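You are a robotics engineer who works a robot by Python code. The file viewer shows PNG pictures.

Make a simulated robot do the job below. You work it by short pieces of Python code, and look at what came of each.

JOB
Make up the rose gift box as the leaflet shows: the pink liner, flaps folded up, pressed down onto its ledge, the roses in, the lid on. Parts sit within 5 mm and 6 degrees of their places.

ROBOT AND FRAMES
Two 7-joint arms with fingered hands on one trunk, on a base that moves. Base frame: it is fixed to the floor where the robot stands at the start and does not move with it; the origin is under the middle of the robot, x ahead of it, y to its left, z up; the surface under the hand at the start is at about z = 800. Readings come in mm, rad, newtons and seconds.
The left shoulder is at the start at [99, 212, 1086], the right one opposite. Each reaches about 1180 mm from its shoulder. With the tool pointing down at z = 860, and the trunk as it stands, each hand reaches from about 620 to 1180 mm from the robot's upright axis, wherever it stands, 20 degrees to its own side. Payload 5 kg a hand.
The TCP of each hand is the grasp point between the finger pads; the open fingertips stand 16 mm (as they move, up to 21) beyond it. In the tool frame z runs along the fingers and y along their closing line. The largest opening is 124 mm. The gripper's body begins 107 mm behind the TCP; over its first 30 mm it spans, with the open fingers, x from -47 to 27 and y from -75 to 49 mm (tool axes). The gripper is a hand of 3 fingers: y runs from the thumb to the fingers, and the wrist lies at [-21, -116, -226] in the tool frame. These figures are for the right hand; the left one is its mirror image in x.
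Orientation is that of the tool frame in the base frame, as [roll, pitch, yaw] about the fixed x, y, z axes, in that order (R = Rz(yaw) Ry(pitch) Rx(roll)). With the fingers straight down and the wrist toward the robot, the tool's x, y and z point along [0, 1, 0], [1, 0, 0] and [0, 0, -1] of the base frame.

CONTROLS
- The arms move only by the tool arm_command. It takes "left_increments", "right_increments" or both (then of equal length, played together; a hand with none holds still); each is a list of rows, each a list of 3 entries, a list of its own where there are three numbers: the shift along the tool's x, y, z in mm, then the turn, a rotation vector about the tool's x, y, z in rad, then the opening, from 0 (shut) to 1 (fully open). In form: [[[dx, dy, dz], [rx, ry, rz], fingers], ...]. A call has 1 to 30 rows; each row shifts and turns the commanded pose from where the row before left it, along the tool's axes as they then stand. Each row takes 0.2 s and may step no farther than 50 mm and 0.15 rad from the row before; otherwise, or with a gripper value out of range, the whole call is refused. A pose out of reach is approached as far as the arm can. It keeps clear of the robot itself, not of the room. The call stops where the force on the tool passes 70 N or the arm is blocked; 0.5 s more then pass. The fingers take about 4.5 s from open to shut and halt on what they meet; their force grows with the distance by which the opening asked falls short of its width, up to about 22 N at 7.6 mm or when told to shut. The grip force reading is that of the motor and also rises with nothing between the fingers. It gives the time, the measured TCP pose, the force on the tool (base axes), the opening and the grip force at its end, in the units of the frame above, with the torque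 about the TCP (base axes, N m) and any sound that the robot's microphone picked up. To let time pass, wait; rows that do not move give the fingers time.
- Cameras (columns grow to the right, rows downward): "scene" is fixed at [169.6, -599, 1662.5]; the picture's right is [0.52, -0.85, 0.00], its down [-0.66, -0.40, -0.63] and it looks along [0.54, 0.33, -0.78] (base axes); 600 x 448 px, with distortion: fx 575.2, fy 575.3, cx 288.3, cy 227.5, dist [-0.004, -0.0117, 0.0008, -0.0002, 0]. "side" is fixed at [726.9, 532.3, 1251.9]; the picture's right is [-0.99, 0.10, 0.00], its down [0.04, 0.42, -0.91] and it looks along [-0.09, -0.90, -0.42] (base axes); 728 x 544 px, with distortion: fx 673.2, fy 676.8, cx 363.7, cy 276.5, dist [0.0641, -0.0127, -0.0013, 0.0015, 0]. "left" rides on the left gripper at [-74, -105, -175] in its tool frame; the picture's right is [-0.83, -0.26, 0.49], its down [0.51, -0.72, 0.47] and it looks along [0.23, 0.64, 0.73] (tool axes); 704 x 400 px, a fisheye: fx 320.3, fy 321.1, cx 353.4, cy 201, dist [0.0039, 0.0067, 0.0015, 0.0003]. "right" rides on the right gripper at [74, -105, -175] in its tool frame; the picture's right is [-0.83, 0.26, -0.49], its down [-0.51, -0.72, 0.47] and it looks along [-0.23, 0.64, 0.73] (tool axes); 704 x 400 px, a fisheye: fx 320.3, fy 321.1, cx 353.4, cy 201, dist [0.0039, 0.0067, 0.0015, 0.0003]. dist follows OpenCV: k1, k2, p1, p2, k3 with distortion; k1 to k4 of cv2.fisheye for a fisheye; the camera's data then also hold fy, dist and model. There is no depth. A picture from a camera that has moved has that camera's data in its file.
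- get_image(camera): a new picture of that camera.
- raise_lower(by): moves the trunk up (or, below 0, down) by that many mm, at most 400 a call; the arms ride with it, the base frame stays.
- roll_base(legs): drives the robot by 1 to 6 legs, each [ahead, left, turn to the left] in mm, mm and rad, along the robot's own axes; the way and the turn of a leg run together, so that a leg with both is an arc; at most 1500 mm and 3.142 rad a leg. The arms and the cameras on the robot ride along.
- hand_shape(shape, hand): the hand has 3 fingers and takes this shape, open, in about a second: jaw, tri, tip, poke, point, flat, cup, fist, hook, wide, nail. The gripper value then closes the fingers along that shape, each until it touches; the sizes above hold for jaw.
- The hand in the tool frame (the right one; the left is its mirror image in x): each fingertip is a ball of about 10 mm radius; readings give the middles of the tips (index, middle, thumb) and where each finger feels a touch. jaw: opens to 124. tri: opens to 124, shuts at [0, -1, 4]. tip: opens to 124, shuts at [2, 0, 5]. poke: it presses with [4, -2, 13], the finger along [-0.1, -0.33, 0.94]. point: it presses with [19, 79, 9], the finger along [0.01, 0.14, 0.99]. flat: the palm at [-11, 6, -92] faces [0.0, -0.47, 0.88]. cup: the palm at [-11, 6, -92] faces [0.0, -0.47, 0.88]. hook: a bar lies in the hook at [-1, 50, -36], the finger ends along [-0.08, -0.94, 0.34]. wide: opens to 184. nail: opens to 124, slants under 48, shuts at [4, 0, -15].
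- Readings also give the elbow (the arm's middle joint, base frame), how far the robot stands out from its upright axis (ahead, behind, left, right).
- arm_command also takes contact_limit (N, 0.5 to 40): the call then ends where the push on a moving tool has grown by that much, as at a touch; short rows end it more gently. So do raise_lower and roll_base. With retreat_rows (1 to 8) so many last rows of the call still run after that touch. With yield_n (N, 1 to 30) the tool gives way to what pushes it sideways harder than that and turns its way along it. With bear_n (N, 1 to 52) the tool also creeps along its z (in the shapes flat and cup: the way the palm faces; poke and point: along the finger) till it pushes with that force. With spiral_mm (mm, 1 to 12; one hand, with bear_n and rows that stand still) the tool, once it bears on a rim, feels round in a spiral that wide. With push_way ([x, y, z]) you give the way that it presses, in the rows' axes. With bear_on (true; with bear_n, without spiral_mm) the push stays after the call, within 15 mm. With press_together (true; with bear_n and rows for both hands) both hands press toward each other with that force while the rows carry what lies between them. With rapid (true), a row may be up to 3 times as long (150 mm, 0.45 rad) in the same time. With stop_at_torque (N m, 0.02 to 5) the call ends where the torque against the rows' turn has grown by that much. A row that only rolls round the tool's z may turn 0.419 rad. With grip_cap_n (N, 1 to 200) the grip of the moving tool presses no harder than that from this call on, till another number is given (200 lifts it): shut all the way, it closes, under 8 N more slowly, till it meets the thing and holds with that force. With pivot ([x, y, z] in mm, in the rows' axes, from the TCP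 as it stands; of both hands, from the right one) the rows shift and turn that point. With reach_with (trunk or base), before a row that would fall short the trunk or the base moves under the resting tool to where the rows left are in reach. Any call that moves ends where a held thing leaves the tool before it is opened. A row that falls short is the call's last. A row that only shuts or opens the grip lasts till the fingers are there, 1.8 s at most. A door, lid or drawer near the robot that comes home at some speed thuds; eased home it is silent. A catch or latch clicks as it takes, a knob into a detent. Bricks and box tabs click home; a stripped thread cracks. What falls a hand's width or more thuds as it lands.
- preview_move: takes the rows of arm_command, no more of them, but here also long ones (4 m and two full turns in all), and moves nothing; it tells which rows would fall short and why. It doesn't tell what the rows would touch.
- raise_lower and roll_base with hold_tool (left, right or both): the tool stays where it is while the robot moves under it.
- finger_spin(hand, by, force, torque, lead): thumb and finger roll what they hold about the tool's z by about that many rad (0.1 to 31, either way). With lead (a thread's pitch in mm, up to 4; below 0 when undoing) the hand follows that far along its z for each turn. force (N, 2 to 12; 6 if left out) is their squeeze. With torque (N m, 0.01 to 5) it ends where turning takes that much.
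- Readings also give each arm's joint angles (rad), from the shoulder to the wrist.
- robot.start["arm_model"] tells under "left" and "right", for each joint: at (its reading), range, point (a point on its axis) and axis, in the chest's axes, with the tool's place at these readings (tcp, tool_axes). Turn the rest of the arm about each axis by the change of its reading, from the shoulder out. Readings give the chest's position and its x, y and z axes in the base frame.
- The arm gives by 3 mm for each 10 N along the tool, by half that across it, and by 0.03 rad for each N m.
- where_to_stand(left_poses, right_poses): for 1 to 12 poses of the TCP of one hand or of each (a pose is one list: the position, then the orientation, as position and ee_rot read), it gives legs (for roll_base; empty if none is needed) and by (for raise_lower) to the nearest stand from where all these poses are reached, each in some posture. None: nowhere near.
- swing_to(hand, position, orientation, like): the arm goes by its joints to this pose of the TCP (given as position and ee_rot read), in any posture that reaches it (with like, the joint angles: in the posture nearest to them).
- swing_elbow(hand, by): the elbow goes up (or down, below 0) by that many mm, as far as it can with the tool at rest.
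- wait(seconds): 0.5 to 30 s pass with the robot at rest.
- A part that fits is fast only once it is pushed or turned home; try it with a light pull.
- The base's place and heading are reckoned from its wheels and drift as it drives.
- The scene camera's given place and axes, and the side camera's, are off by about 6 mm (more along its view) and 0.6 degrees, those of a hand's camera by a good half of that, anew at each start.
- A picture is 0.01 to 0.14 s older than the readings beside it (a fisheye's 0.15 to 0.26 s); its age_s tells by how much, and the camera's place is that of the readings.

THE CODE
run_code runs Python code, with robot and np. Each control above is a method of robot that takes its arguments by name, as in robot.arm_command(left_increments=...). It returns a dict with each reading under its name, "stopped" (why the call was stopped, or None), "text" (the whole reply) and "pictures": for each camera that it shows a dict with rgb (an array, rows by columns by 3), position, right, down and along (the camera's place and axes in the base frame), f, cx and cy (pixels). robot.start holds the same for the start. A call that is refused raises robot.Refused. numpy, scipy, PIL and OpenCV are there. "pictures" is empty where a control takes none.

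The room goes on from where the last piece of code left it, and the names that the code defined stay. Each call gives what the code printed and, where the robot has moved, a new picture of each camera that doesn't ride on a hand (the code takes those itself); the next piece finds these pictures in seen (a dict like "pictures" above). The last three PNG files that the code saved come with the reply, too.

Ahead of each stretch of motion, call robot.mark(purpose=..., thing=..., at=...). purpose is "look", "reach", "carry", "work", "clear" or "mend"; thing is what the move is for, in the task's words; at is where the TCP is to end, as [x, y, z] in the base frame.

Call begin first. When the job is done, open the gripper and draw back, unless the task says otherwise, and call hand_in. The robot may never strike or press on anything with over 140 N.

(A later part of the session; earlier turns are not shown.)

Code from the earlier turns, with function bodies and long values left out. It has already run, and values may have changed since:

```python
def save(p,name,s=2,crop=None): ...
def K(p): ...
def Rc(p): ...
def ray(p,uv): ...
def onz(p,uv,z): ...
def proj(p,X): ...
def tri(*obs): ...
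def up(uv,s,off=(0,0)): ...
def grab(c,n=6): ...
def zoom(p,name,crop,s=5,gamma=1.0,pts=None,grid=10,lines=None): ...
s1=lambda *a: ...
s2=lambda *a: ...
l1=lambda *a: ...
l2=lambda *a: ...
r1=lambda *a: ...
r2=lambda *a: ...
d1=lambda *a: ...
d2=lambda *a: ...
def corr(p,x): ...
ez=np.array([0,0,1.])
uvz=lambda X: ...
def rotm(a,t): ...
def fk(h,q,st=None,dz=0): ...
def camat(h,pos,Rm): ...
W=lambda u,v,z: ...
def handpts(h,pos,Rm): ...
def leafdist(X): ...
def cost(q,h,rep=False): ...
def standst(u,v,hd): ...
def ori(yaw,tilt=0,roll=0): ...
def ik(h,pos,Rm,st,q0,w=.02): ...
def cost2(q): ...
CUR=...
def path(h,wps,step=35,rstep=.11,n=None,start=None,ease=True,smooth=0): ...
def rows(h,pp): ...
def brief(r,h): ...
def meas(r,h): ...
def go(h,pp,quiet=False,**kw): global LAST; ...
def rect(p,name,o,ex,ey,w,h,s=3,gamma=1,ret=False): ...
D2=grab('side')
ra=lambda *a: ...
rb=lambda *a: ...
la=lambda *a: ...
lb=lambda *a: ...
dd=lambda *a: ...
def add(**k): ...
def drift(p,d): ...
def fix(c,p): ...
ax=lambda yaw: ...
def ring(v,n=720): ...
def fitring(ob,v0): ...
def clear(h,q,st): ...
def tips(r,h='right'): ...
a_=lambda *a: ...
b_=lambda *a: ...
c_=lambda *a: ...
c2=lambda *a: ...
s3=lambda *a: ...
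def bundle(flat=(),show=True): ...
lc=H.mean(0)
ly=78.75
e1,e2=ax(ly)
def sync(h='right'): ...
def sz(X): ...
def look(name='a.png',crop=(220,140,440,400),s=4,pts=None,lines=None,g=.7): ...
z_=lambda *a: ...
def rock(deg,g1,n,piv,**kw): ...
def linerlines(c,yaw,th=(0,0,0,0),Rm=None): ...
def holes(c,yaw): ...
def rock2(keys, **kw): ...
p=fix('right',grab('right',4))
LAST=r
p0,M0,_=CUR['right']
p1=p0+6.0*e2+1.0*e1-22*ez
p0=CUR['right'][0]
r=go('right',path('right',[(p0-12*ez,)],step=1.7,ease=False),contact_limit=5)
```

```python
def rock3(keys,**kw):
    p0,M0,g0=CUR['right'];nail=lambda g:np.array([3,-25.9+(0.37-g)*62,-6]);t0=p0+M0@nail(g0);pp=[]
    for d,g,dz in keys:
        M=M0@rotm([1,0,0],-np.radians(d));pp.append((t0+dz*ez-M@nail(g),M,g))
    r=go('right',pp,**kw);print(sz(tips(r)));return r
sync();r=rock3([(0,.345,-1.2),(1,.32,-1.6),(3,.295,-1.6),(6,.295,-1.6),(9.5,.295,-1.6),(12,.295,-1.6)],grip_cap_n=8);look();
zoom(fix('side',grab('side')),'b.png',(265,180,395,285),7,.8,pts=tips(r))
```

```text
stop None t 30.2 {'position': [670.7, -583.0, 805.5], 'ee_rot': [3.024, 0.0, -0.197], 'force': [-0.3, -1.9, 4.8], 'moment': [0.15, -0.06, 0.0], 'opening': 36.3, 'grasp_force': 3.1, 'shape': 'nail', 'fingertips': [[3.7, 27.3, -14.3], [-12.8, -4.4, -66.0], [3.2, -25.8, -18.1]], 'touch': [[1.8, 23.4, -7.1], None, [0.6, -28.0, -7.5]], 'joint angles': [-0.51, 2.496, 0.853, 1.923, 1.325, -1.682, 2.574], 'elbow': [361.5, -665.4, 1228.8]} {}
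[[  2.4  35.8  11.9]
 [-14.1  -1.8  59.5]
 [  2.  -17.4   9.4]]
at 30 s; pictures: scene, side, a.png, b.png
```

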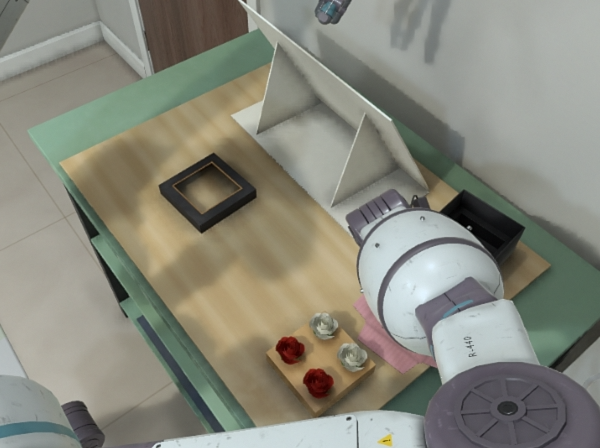

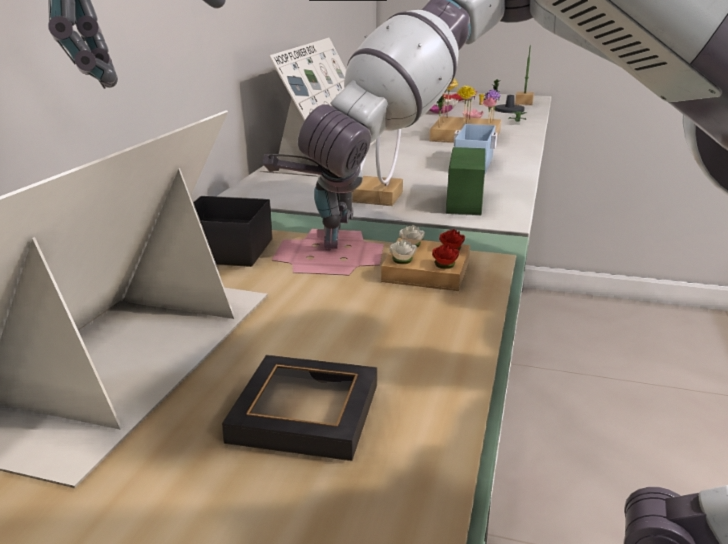

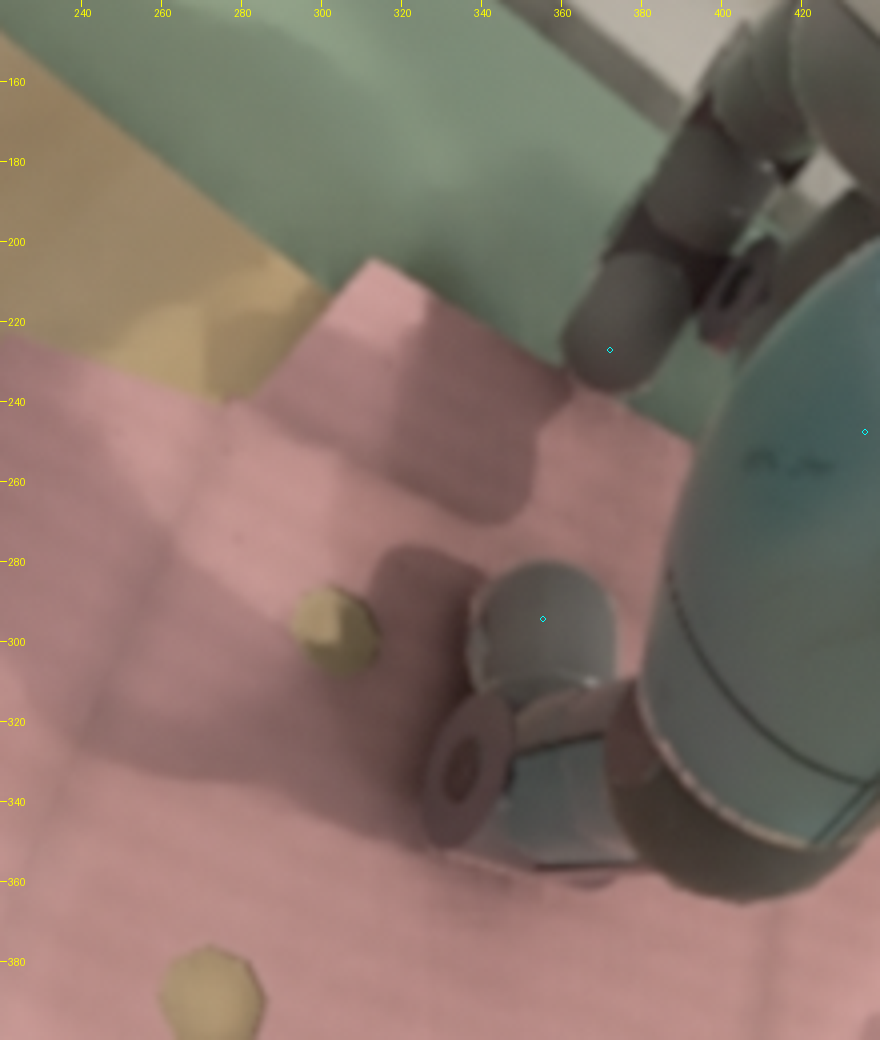

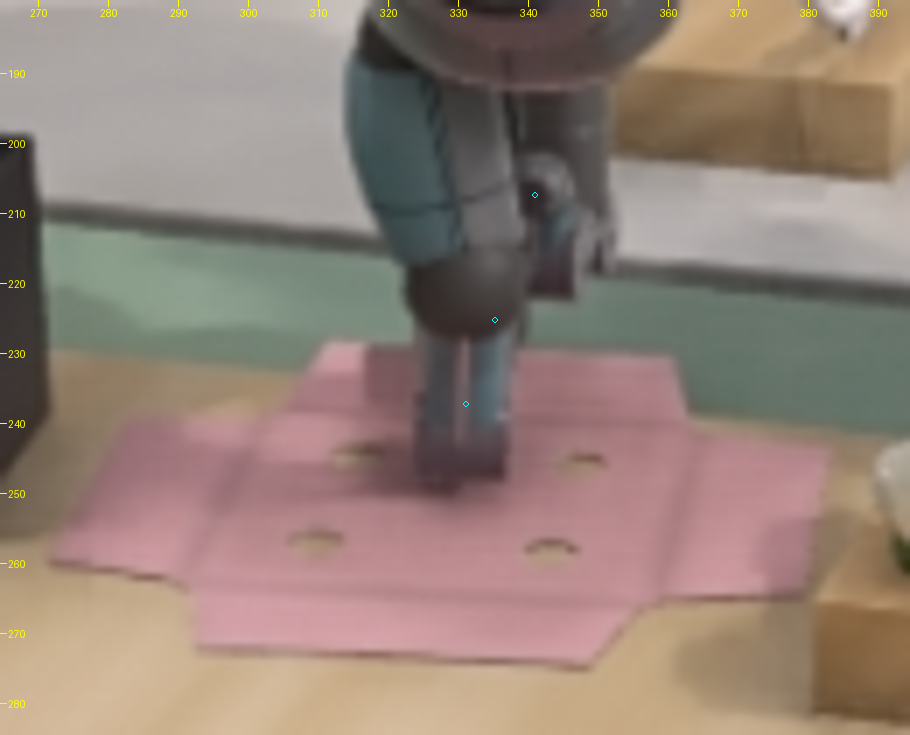

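```python
def toolray(p,r,uv,axis,val):
    o,d=ray(p,uv);P_,M=meas(r,'right');o=M.T@(o-P_);d=M.T@d;return o+d*(val-o[axis])/d[axis]
p=fix('right',grab('right',1));kn=toolray(p,LAST,z_(462,768),0,13);print(kn)
sync();p0,M0,g0=CUR['right'];piv=np.array([3,-28,-7.5]);t0=p0+M0@piv;pp=[]
for k in range(1,8):
    M=M0@rotm([1,0,0],-np.radians(20.5*k/7));P_=t0-M@piv
    low=(P_+M@[3,kn[1],kn[2]])[2]-10.3;pp.append((P_+ez*max(0,t0[2]-low),M,.295 if k<5 else .27));print(round(t0[2]-low,1),end=' ')
r=go('right',pp);print(sz(tips(r)));look();
zoom(fix('side',grab('side')),'b.png',(265,180,395,285),7,.8,pts=tips(r))
```

```text
[ 13.  -55.8 -29.6]
-6.8 -5.2 -3.6 -1.9 -0.1 1.6 3.4 stop stopped in row 6 (right hand): the held thing left the tool; the commanded pose is now the measured one t 32.0 {'position': [671.6, -580.9, 818.7], 'ee_rot': [2.781, -0.011, -0.204], 'force': [-0.4, -1.7, 4.0], 'moment': [0.24, -0.05, -0.01], 'opening': 34.5, 'grasp_force': 0.0, 'shape': 'nail', 'fingertips': [[4.1, 26.9, -14.7], [-13.4, -4.2, -58.1], [3.4, -28.7, -16.0]], 'touch': [None, None, [-1.2, -57.1, -13.3]], 'joint angles': [-0.616, 2.55, 0.941, 1.918, 1.19, -1.951, 2.632], 'elbow': [393.6, -654.5, 1197.7]} {}
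[[  2.9  28.1  31. ]
 [-14.6 -16.4  60.4]
 [  2.8 -24.4  12.6]]
at 32 s; pictures: scene, side, a.png, b.png
```

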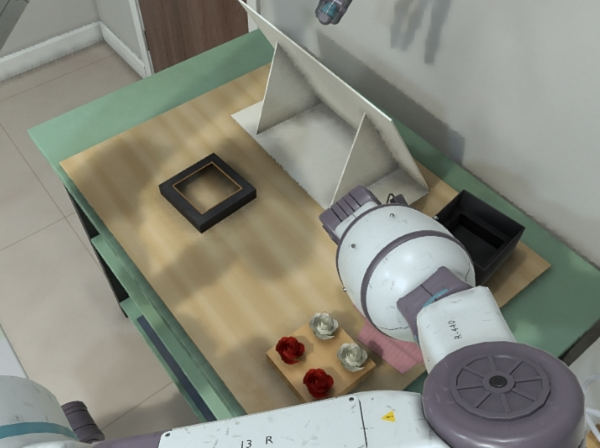

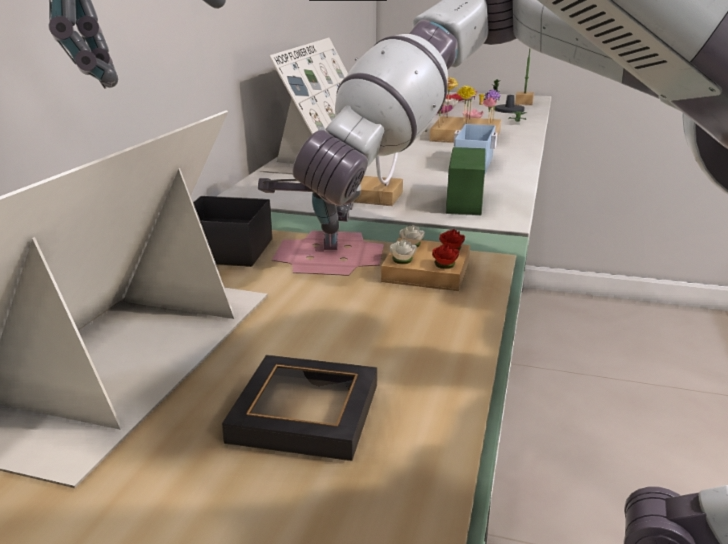

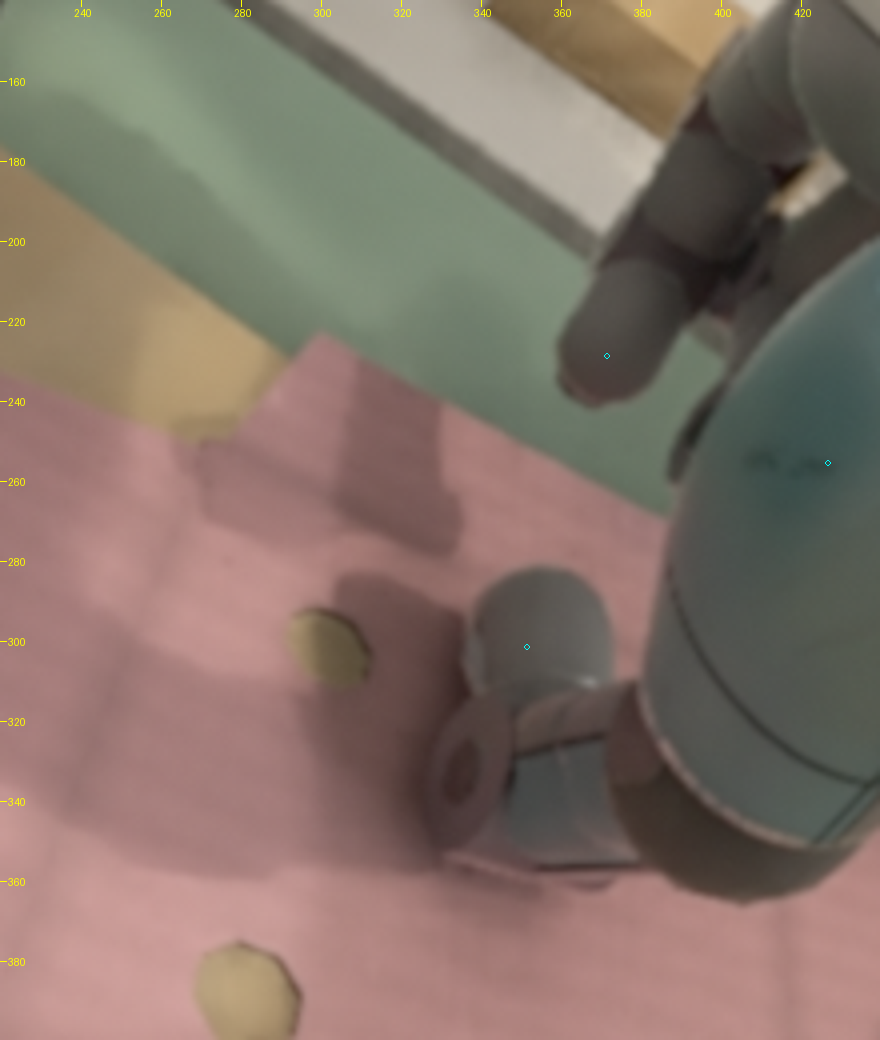

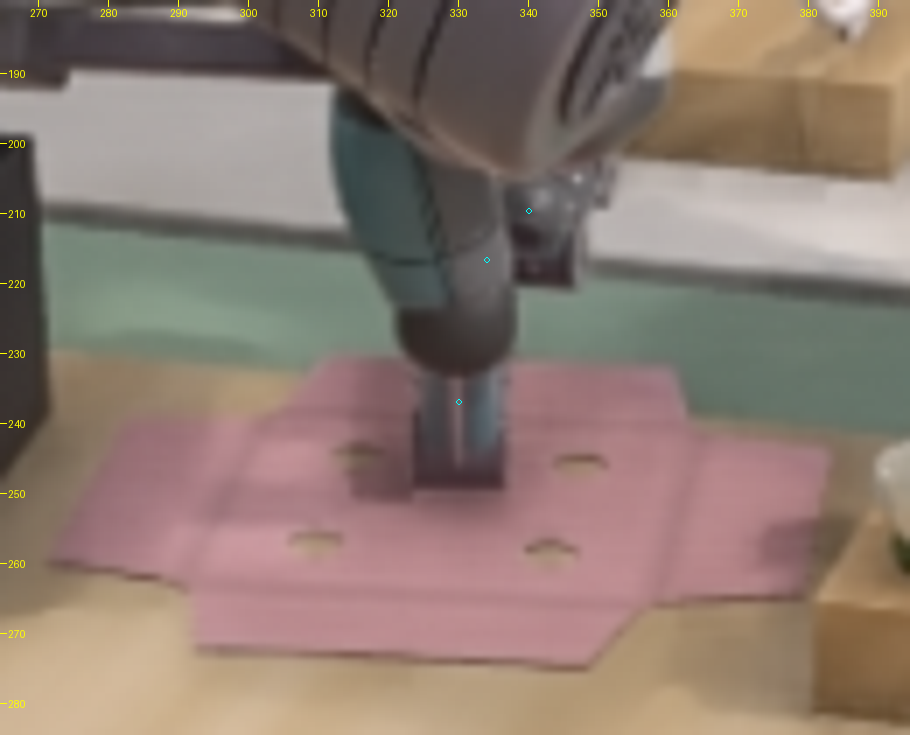

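```python
p=fix('right',grab('right',4));d=fix('side',grab('side',8))
print([sz(onz(p,z_(*a),809.5))[0,:2] for a in [(247,991),(330,648)]])
hs=[sz(onz(p,z_(*a),809.5))[0,1] for a in [(247,991),(330,648)]];s0=np.mean(hs)+55
for z in (809.5,811,812.5,814,815.5): print(z,sz(onz(p,z_(321,331),z))[0,:2]-[0,s0])
def edge_v(p,u0,u1,v0,v1):
    a=np.asarray(p['rgb'])[v0:v1,u0:u1];k=(a[...,0]-a[...,1])/(a[...,0]+a[...,1]);k=k.mean(1);k=(k-k[0])/(k[-1]-k[0]);return v1-.5-k.sum()
print(edge_v(D2,345,357,227,237),edge_v(d,345,357,227,237),edge_v(D2,315,335,269,278),edge_v(d,315,335,269,278))
print(proj(d,[lc-89*e2,lc-89*e2+10*ez,lc-79*e2,lc+89*e2,lc+99*e2]))
```

```text
[array([ 27.7, -84.8]), array([ 27.6, -28.7])]
809.5 [44.3 40.4]
811 [44.6 38.4]
812.5 [44.9 36.3]
814 [45.2 34.3]
815.5 [45.5 32.3]
232.36476907084995 231.470946419473 272.9078851502589 273.8418491807983
[[336.5 231.8]
 [336.4 226.7]
 [335.7 233.8]
 [320.8 272. ]
 [319.7 274.6]]
at 32 s; pictures: none, as the robot has not moved
```

```python
lc=lc+2.0*e2-0.4*e1   # flap edge is again at s=35
sync();p1=lc-(55-7.0)*e2+2*e1;p1[2]=836;M1=ori(ly-180,-3.5)
robot.mark(purpose='reach',thing='pink liner flap',at=(p1-16*ez).tolist())
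r=go('right',path('right',[(CUR['right'][0]+ez*12+6*e2,ori(ly-180,15),.3),(p1,M1,.42)],step=15,rstep=.12,smooth=1),quiet=True)
r=robot.hand_shape(shape='jaw',hand='right');LAST=r;sync();CUR['right']=(*CUR['right'][:2],1.)
r=go('right',[(p1-ez*1.2*k,M1,.72) for k in range(1,7)],grip_cap_n=10);print(sz(tips(r)));look();
```

```text
stop None t 36.0 {'position': [677.2, -563.9, 829.7], 'ee_rot': [-3.076, 0.004, -0.193], 'force': [0.0, -0.3, 0.1], 'moment': [-0.05, 0.0, 0.05], 'opening': 92.1, 'grasp_force': 0.1, 'shape': 'jaw', 'fingertips': [[8.1, 53.2, 5.1], [-15.9, 54.8, 5.4], [-0.1, -57.1, 3.3]], 'joint angles': [-0.606, 2.37, 1.093, 1.915, 1.354, -1.721, 2.468], 'elbow': [323.0, -698.0, 1188.4]} {}
[[ 10.   45.1  10.1]
 [-14.   46.7   9.8]
 [  1.5 -64.8  19.2]]
at 36 s; pictures: scene, side, a.png
```

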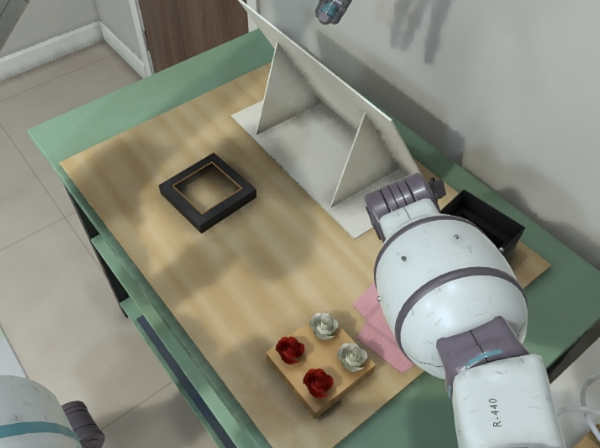

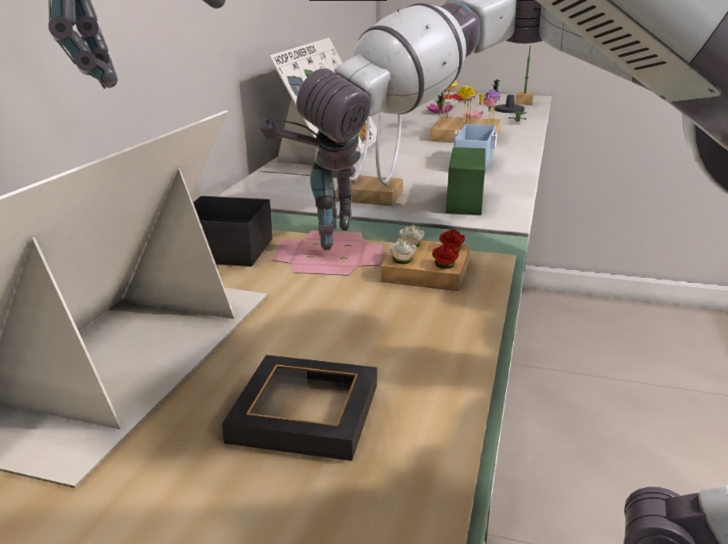

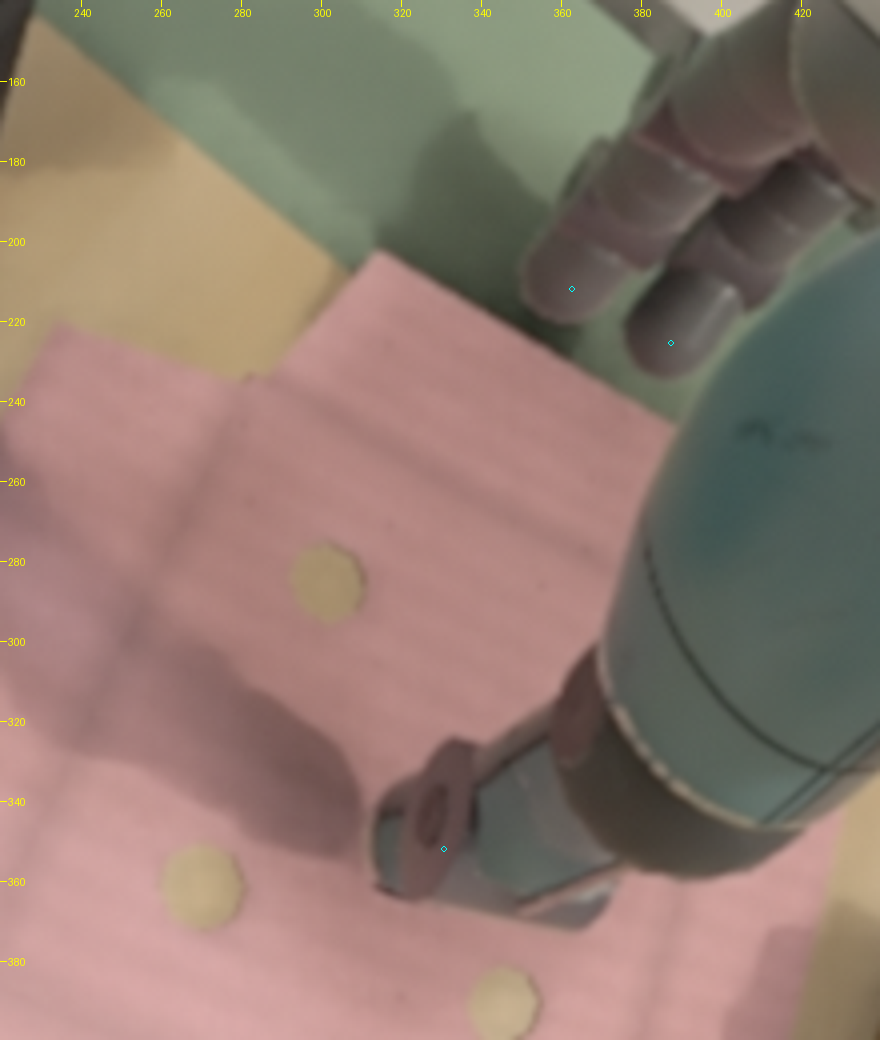

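```python
sync();p0,M0,g=CUR['right']
pp=path('right',[(p0-11*ez,)],n=4,ease=False);P_=pp[-1][0]
pp+=[(P_+1.5*e2,M0,.695),(P_+3*e2,M0,.67)]
robot.mark(purpose='work',thing='pink liner flap',at=(lc-55*e2+ez*25).tolist())
r=go('right',pp);print(sz(tips(r)));look();
```

```text
stop None t 37.7 {'position': [678.2, -563.2, 821.4], 'ee_rot': [-3.068, -0.003, -0.198], 'force': [-0.8, -3.7, 7.2], 'moment': [0.24, -0.08, -0.01], 'opening': 79.6, 'grasp_force': 4.7, 'shape': 'jaw', 'fingertips': [[8.6, 50.1, 4.3], [-15.9, 51.1, 3.8], [-0.2, -48.8, 3.7]], 'touch': [[8.6, 41.7, 4.9], [-16.5, 41.5, 5.3], [5.6, -55.1, 16.4]], 'joint angles': [-0.614, 2.372, 1.086, 1.915, 1.349, -1.707, 2.478], 'elbow': [323.5, -697.8, 1188.3]} {}
[[ 11.2  41.1   2.5]
 [-13.3  42.1   2.8]
 [  2.5 -57.5  10.3]]
at 38 s; pictures: scene, side, a.png
```

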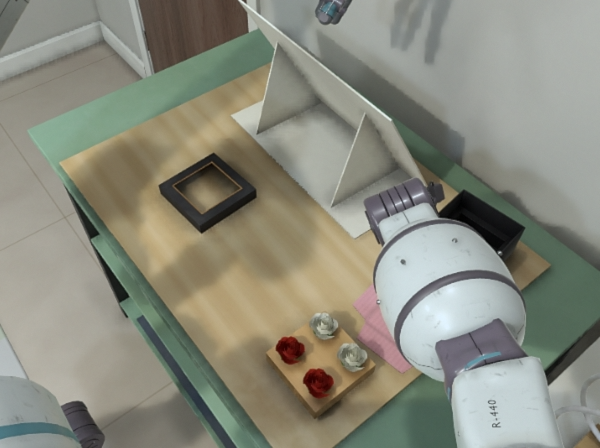

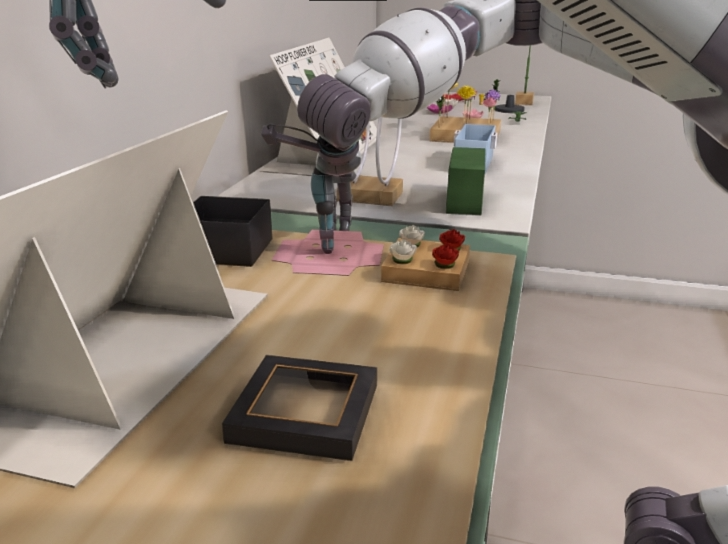

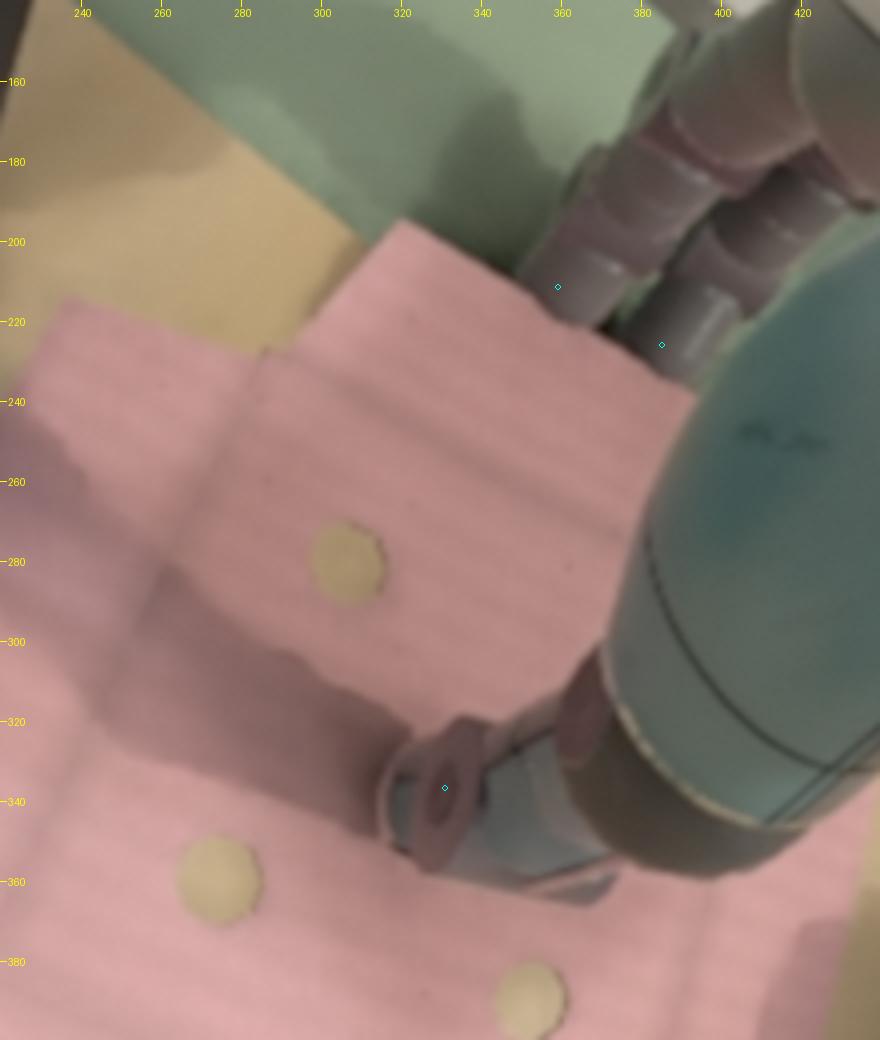

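```python
sync();r=rock2([(1.5,.67),(4,.67),(6.5,.645),(9,.645),(11,.62),(13,.595),(14.5,.57)]);look();
zoom(fix('side',grab('side')),'b.png',(265,180,395,285),7,.8,pts=tips(r))
```

```text
stop None t 39.7 {'position': [680.8, -551.9, 833.5], 'ee_rot': [2.959, -0.004, -0.196], 'force': [0.0, -1.6, 3.7], 'moment': [0.11, -0.05, -0.04], 'opening': 68.3, 'grasp_force': 0.1, 'shape': 'jaw', 'fingertips': [[8.4, 43.9, 5.1], [-14.7, 45.4, 4.6], [-0.6, -43.7, 4.7]], 'touch': [None, None, [4.9, -48.2, 15.9]], 'joint angles': [-0.588, 2.515, 1.014, 1.925, 1.292, -1.866, 2.59], 'elbow': [379.8, -659.2, 1204.8]} {}
[[ 11.4  24.   25.5]
 [-11.7  25.4  26.2]
 [  2.4 -62.2   9.9]]
at 40 s; pictures: scene, side, a.png, b.png
```

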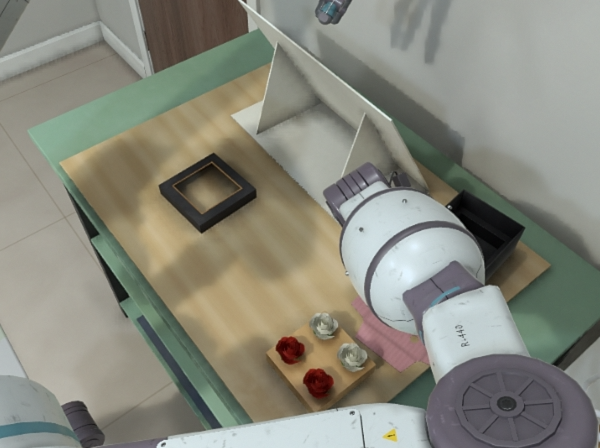

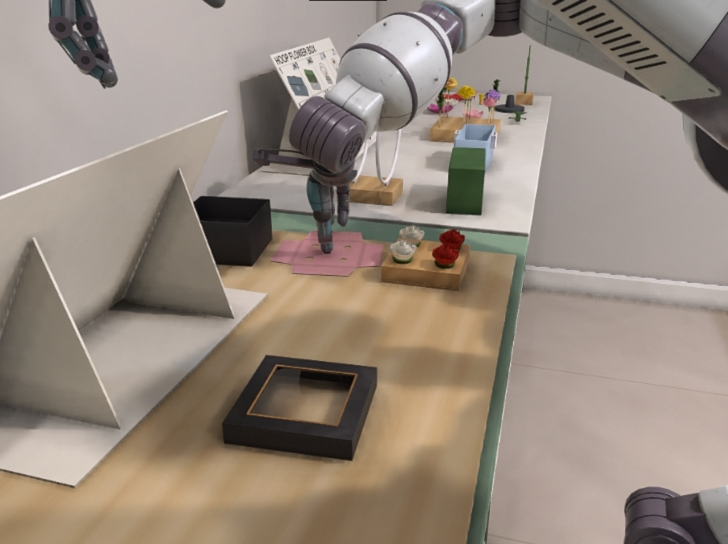

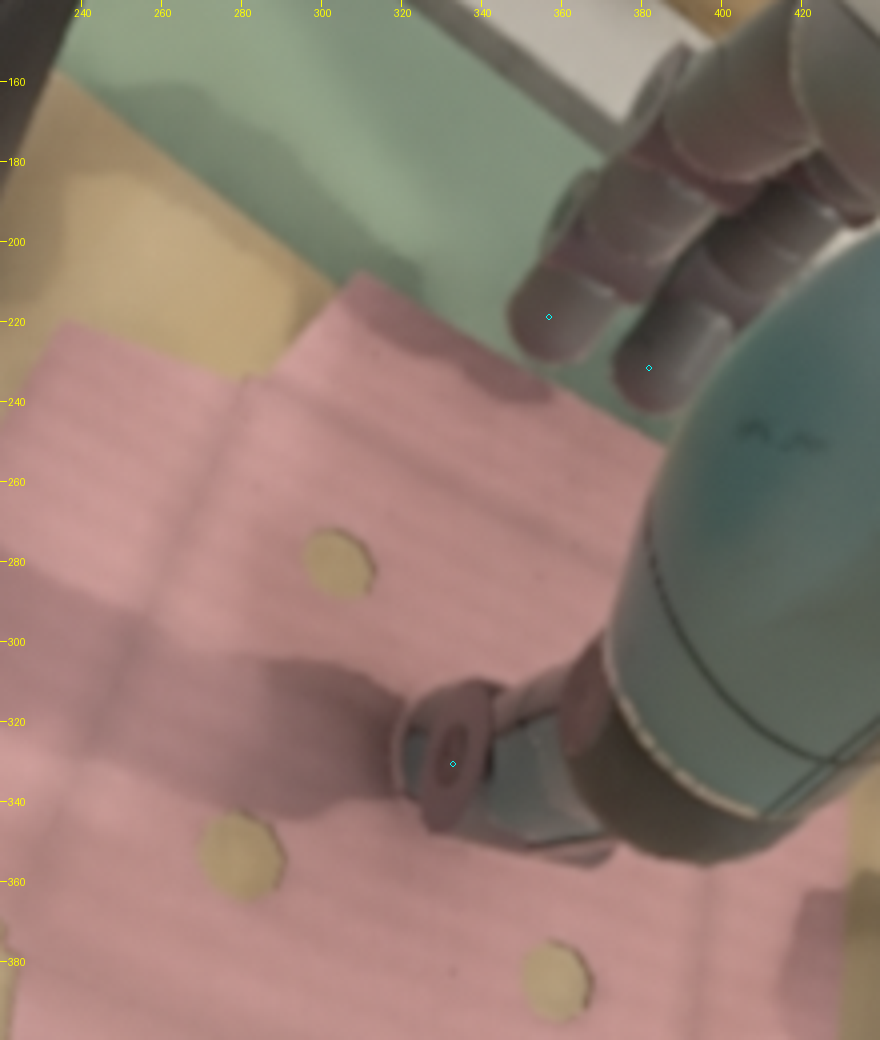

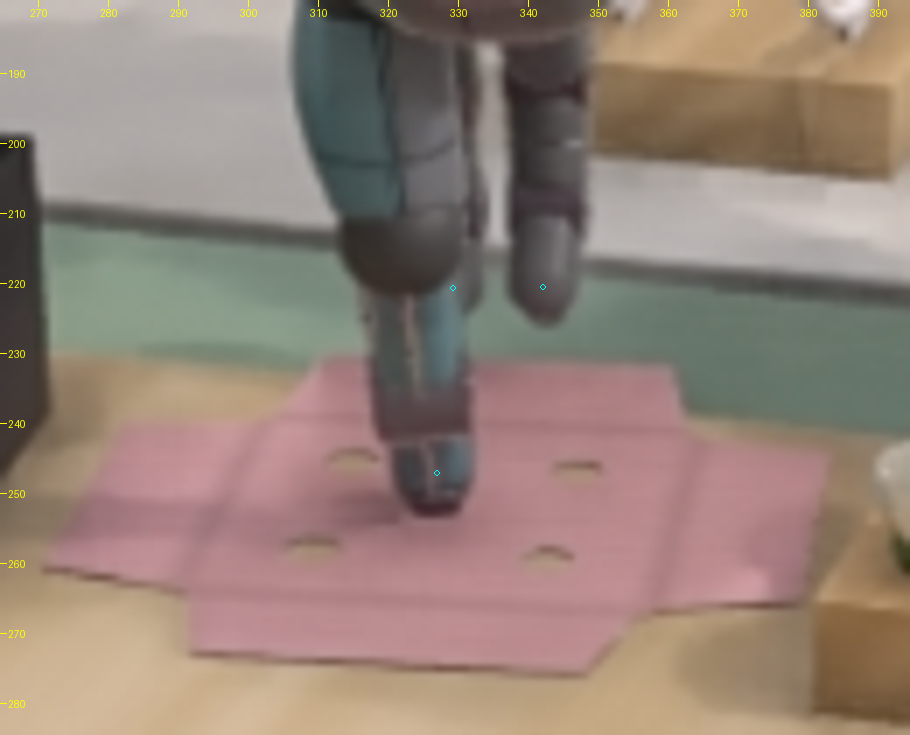

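```python
p=fix('right',grab('right',4));d=fix('side',grab('side',8))
hs=np.array([sz(onz(p,z_(*a),809.5))[0,:2] for a in [(243,855),(339,564),(558,981)]]);print(hs);s0=hs[:2,1].mean()+55
for z in (809.5,812.5,814,815.5,817): print(z,sz(onz(p,z_(360,269),z))[0,:2]-[0,s0])
print(edge_v(D2,345,357,227,237),edge_v(d,345,357,227,237),edge_v(D2,315,335,269,278),edge_v(d,315,335,270,279))
```

```text
[[ 26.9 -86.1]
 [ 27.1 -29.7]
 [-29.7 -86.3]]
809.5 [43.6 40.5]
812.5 [44.2 37.3]
814 [44.4 35.7]
815.5 [44.7 34.1]
817 [45.  32.5]
232.36476907084995 231.25699314195066 272.9078851502589 274.8865539183164
at 40 s; pictures: none, as the robot has not moved
```

```python
lc=lc+3.2*e2-0.3*e1
sync();p0,M0,g=CUR['right']
M1=ori(ly-180,-4.2);p1=lc-(55-7.5)*e2+2*e1;p1[2]=818.8
robot.mark(purpose='mend',thing='pink liner flap',at=p1.tolist())
pa=p0-9*e2+ez*.5
pp=path('right',[(pa,M0,.72)],n=3,ease=False)+path('right',[(p1+ez*2,M1,.72)],n=5,ease=False,start=(pa,M0,.72))+[(p1,M1,.72)]
r=go('right',pp,grip_cap_n=12);print(sz(tips(r)))
sync();r=rock2([(0,.69),(0,.66),(0,.635)]);look();
```

```text
stop None t 41.9 {'position': [676.8, -559.3, 819.3], 'ee_rot': [-3.073, 0.004, -0.193], 'force': [-0.8, 0.7, 3.2], 'moment': [0.07, 0.02, 0.01], 'opening': 88.9, 'grasp_force': 0.0, 'shape': 'jaw', 'fingertips': [[8.7, 54.1, 4.9], [-15.4, 55.6, 3.6], [-0.1, -55.3, 3.2]], 'touch': [[14.6, 59.5, 15.0], [-9.6, 54.9, 15.3], [4.4, -63.9, 15.2]], 'joint angles': [-0.611, 2.379, 1.077, 1.918, 1.354, -1.703, 2.484], 'elbow': [327.1, -697.1, 1189.3]} {}
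[[  9.6  44.7  -0.3]
 [-14.4  46.4   1. ]
 [  0.5 -64.3   8.9]]
stop None t 42.9 {'position': [678.1, -554.7, 820.8], 'ee_rot': [-3.064, -0.001, -0.193], 'force': [-0.2, -1.3, 8.0], 'moment': [0.35, -0.1, -0.01], 'opening': 73.1, 'grasp_force': 5.1, 'shape': 'jaw', 'fingertips': [[9.2, 47.9, 6.0], [-15.0, 46.6, 5.5], [-0.1, -43.3, 4.5]], 'touch': [[9.4, 42.6, 0.4], None, [4.9, -50.2, 16.0]], 'joint angles': [-0.611, 2.381, 1.082, 1.92, 1.363, -1.702, 2.489], 'elbow': [330.6, -695.5, 1188.4]} {}
[[ 10.5  33.6   0.1]
 [-13.7  32.4   0.7]
 [  0.9 -57.2   8.7]]
at 43 s; pictures: scene, side, a.png
```

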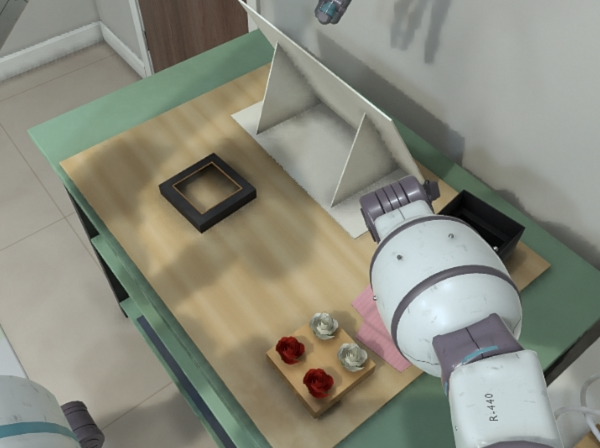

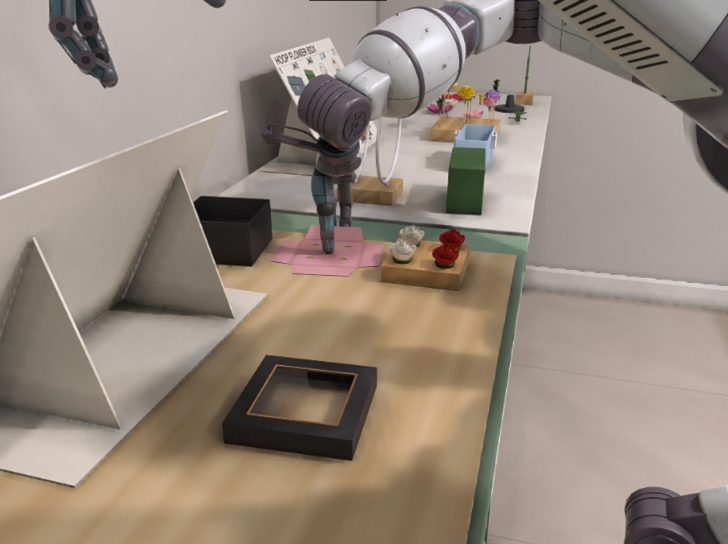

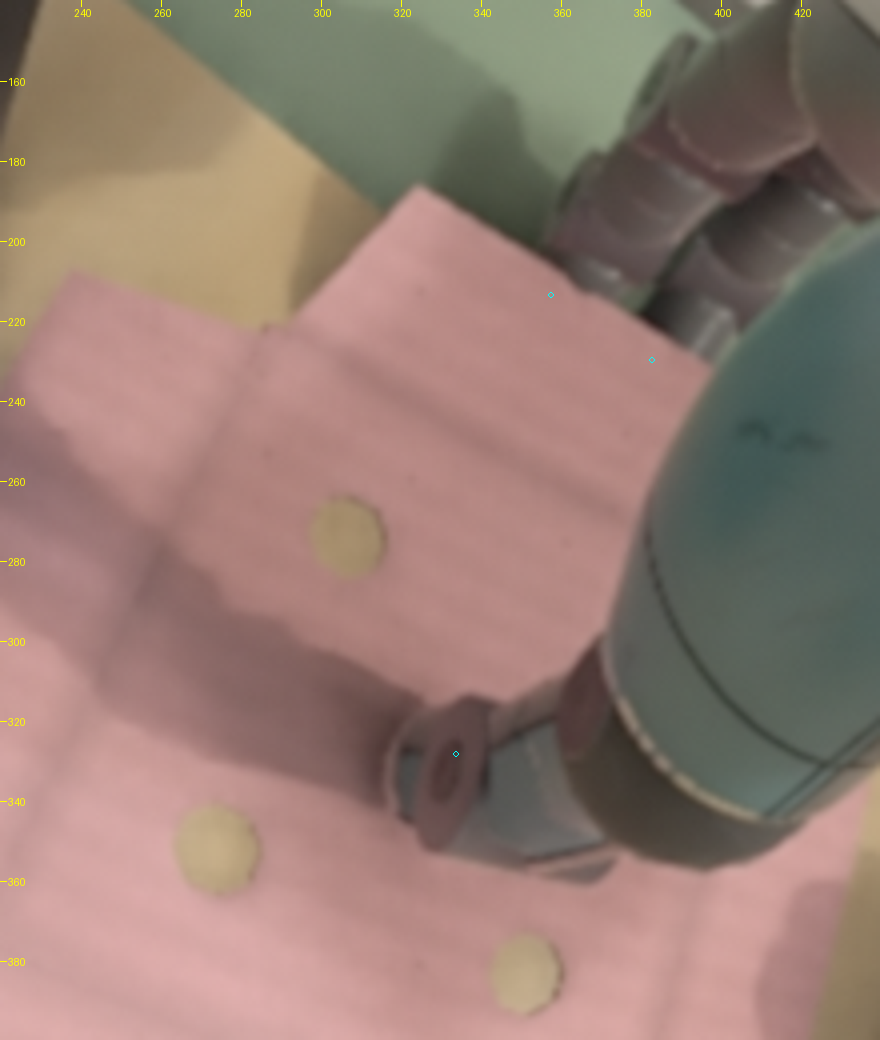

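```python
robot.mark(purpose='work',thing='pink liner flap',at=(lc-55*e2+ez*25).tolist())
r=rock2([(3,.61),(6.5,.585),(9.5,.555),(12,.525),(14,.495),(15,.465)]);look();
zoom(fix('side',grab('side')),'b.png',(265,180,395,285),7,.8,pts=tips(r))
```

```text
stop None t 44.7 {'position': [680.2, -540.6, 830.8], 'ee_rot': [2.947, 0.001, -0.199], 'force': [-0.8, -1.9, 2.5], 'moment': [0.06, -0.01, -0.01], 'opening': 49.4, 'grasp_force': 3.2, 'shape': 'jaw', 'fingertips': [[9.1, 33.6, 4.1], [-14.1, 35.0, 4.0], [0.8, -29.4, 1.0]], 'touch': [[7.4, 26.4, -0.2], None, [6.1, -31.3, 15.3]], 'joint angles': [-0.599, 2.541, 1.016, 1.922, 1.306, -1.88, 2.613], 'elbow': [389.1, -653.2, 1208.0]} {}
[[  9.5   5.9  22.3]
 [-13.7   7.2  22.7]
 [  1.4 -56.5  13.1]]
at 45 s; pictures: scene, side, a.png, b.png
```

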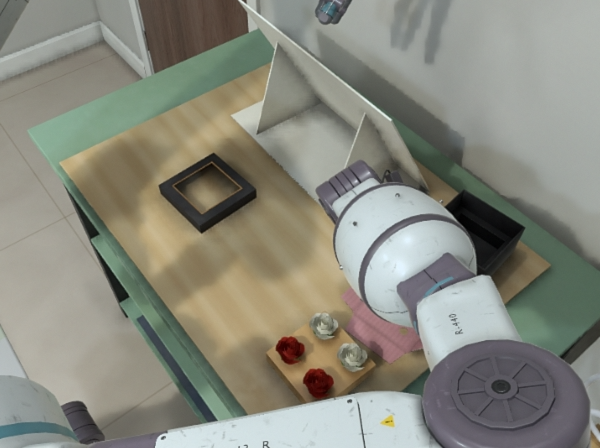

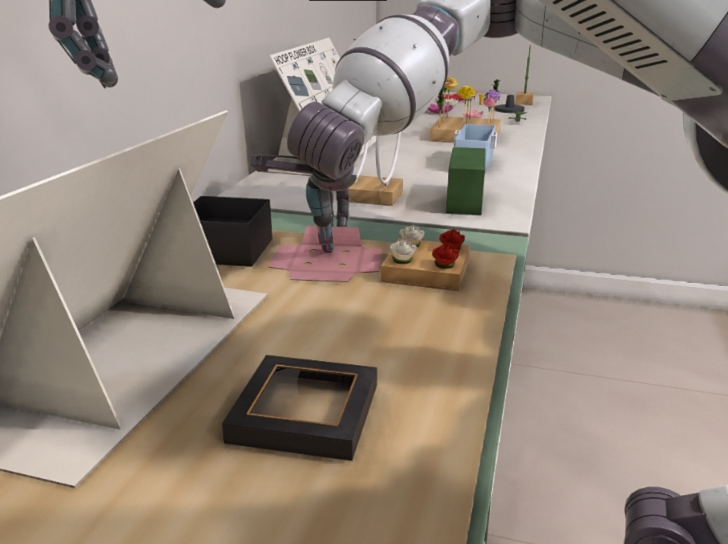

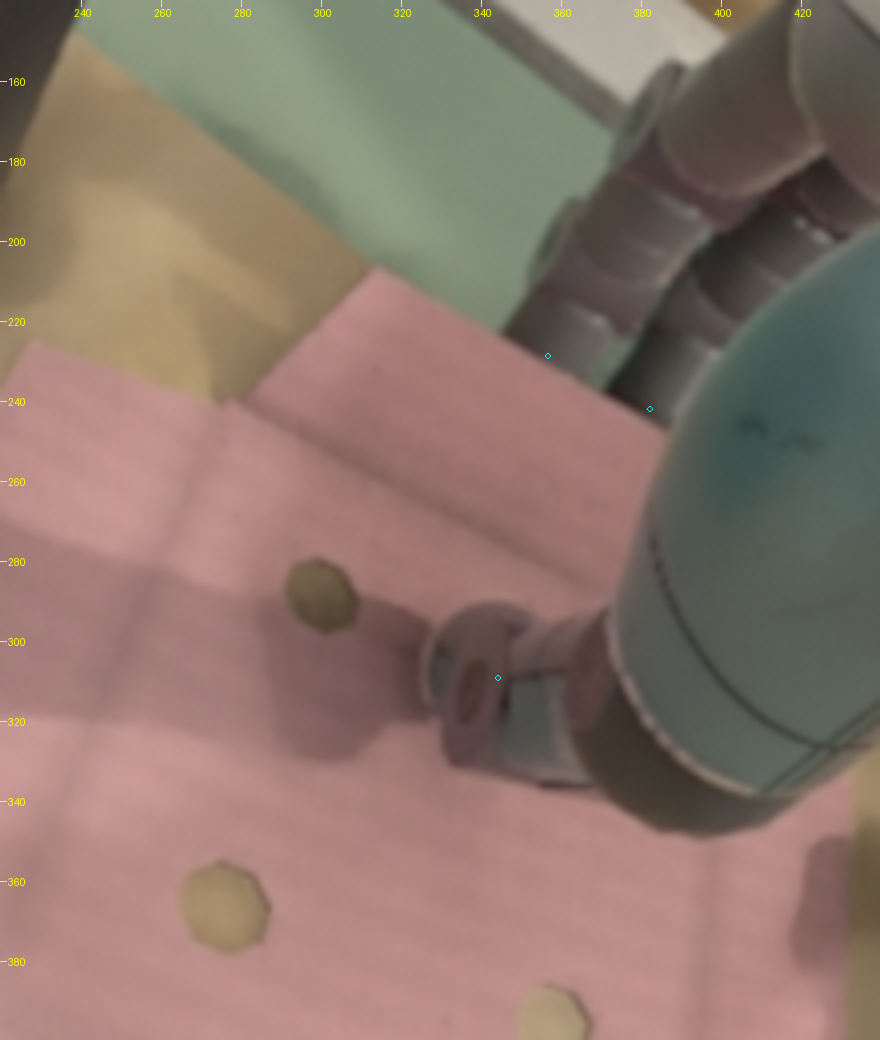

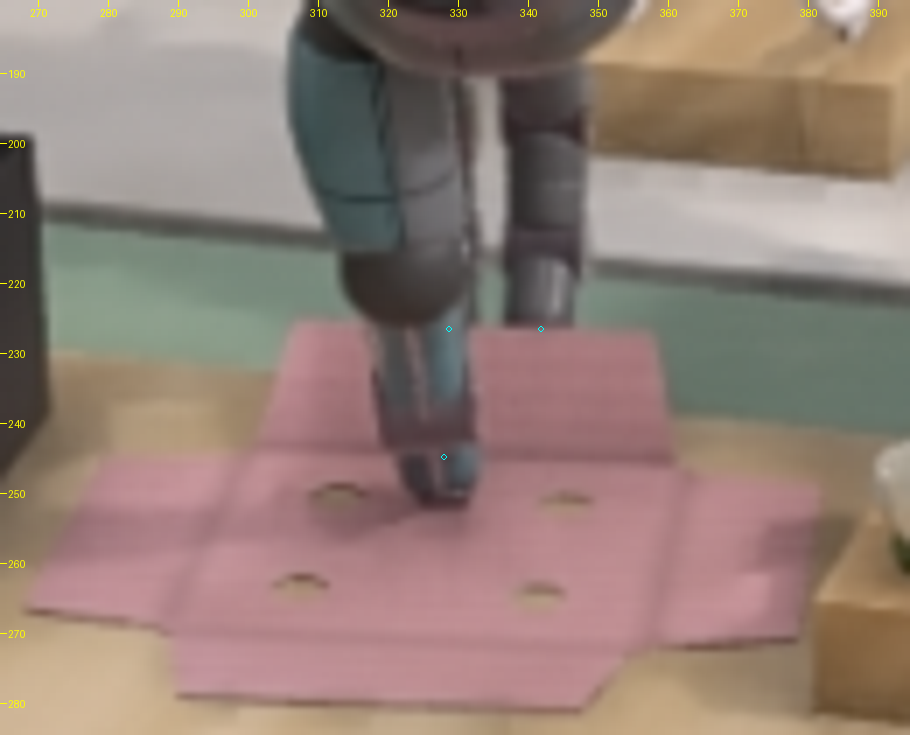

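```python
sync();p0,M0,g=CUR['right']
pp=[(p0+5*e2*k/6-ez*(2.0+2.4*k/6),M0,g-.2*k/6) for k in range(1,7)]
r=go('right',pp);print(sz(tips(r)));p=look();
zoom(fix('side',grab('side')),'b.png',(265,180,395,285),7,.8,pts=tips(r))
```

```text
stop None t 46.9 {'position': [681.6, -536.2, 825.0], 'ee_rot': [2.945, 0.001, -0.199], 'force': [-0.1, -0.3, 0.9], 'moment': [-0.02, 0.01, 0.0], 'opening': 30.6, 'grasp_force': 4.4, 'shape': 'jaw', 'fingertips': [[9.7, 21.4, 4.2], [-14.8, 24.2, 4.2], [0.8, -14.4, 1.2]], 'touch': [[8.9, 17.3, -7.5], None, [5.9, -16.2, 15.0]], 'joint angles': [-0.613, 2.546, 1.026, 1.922, 1.302, -1.888, 2.621], 'elbow': [392.4, -655.7, 1201.8]} {}
[[ 10.6 -10.6  14.1]
 [-13.9  -8.   14.6]
 [  1.8 -46.4  10. ]]
at 47 s; pictures: scene, side, a.png, b.png
```

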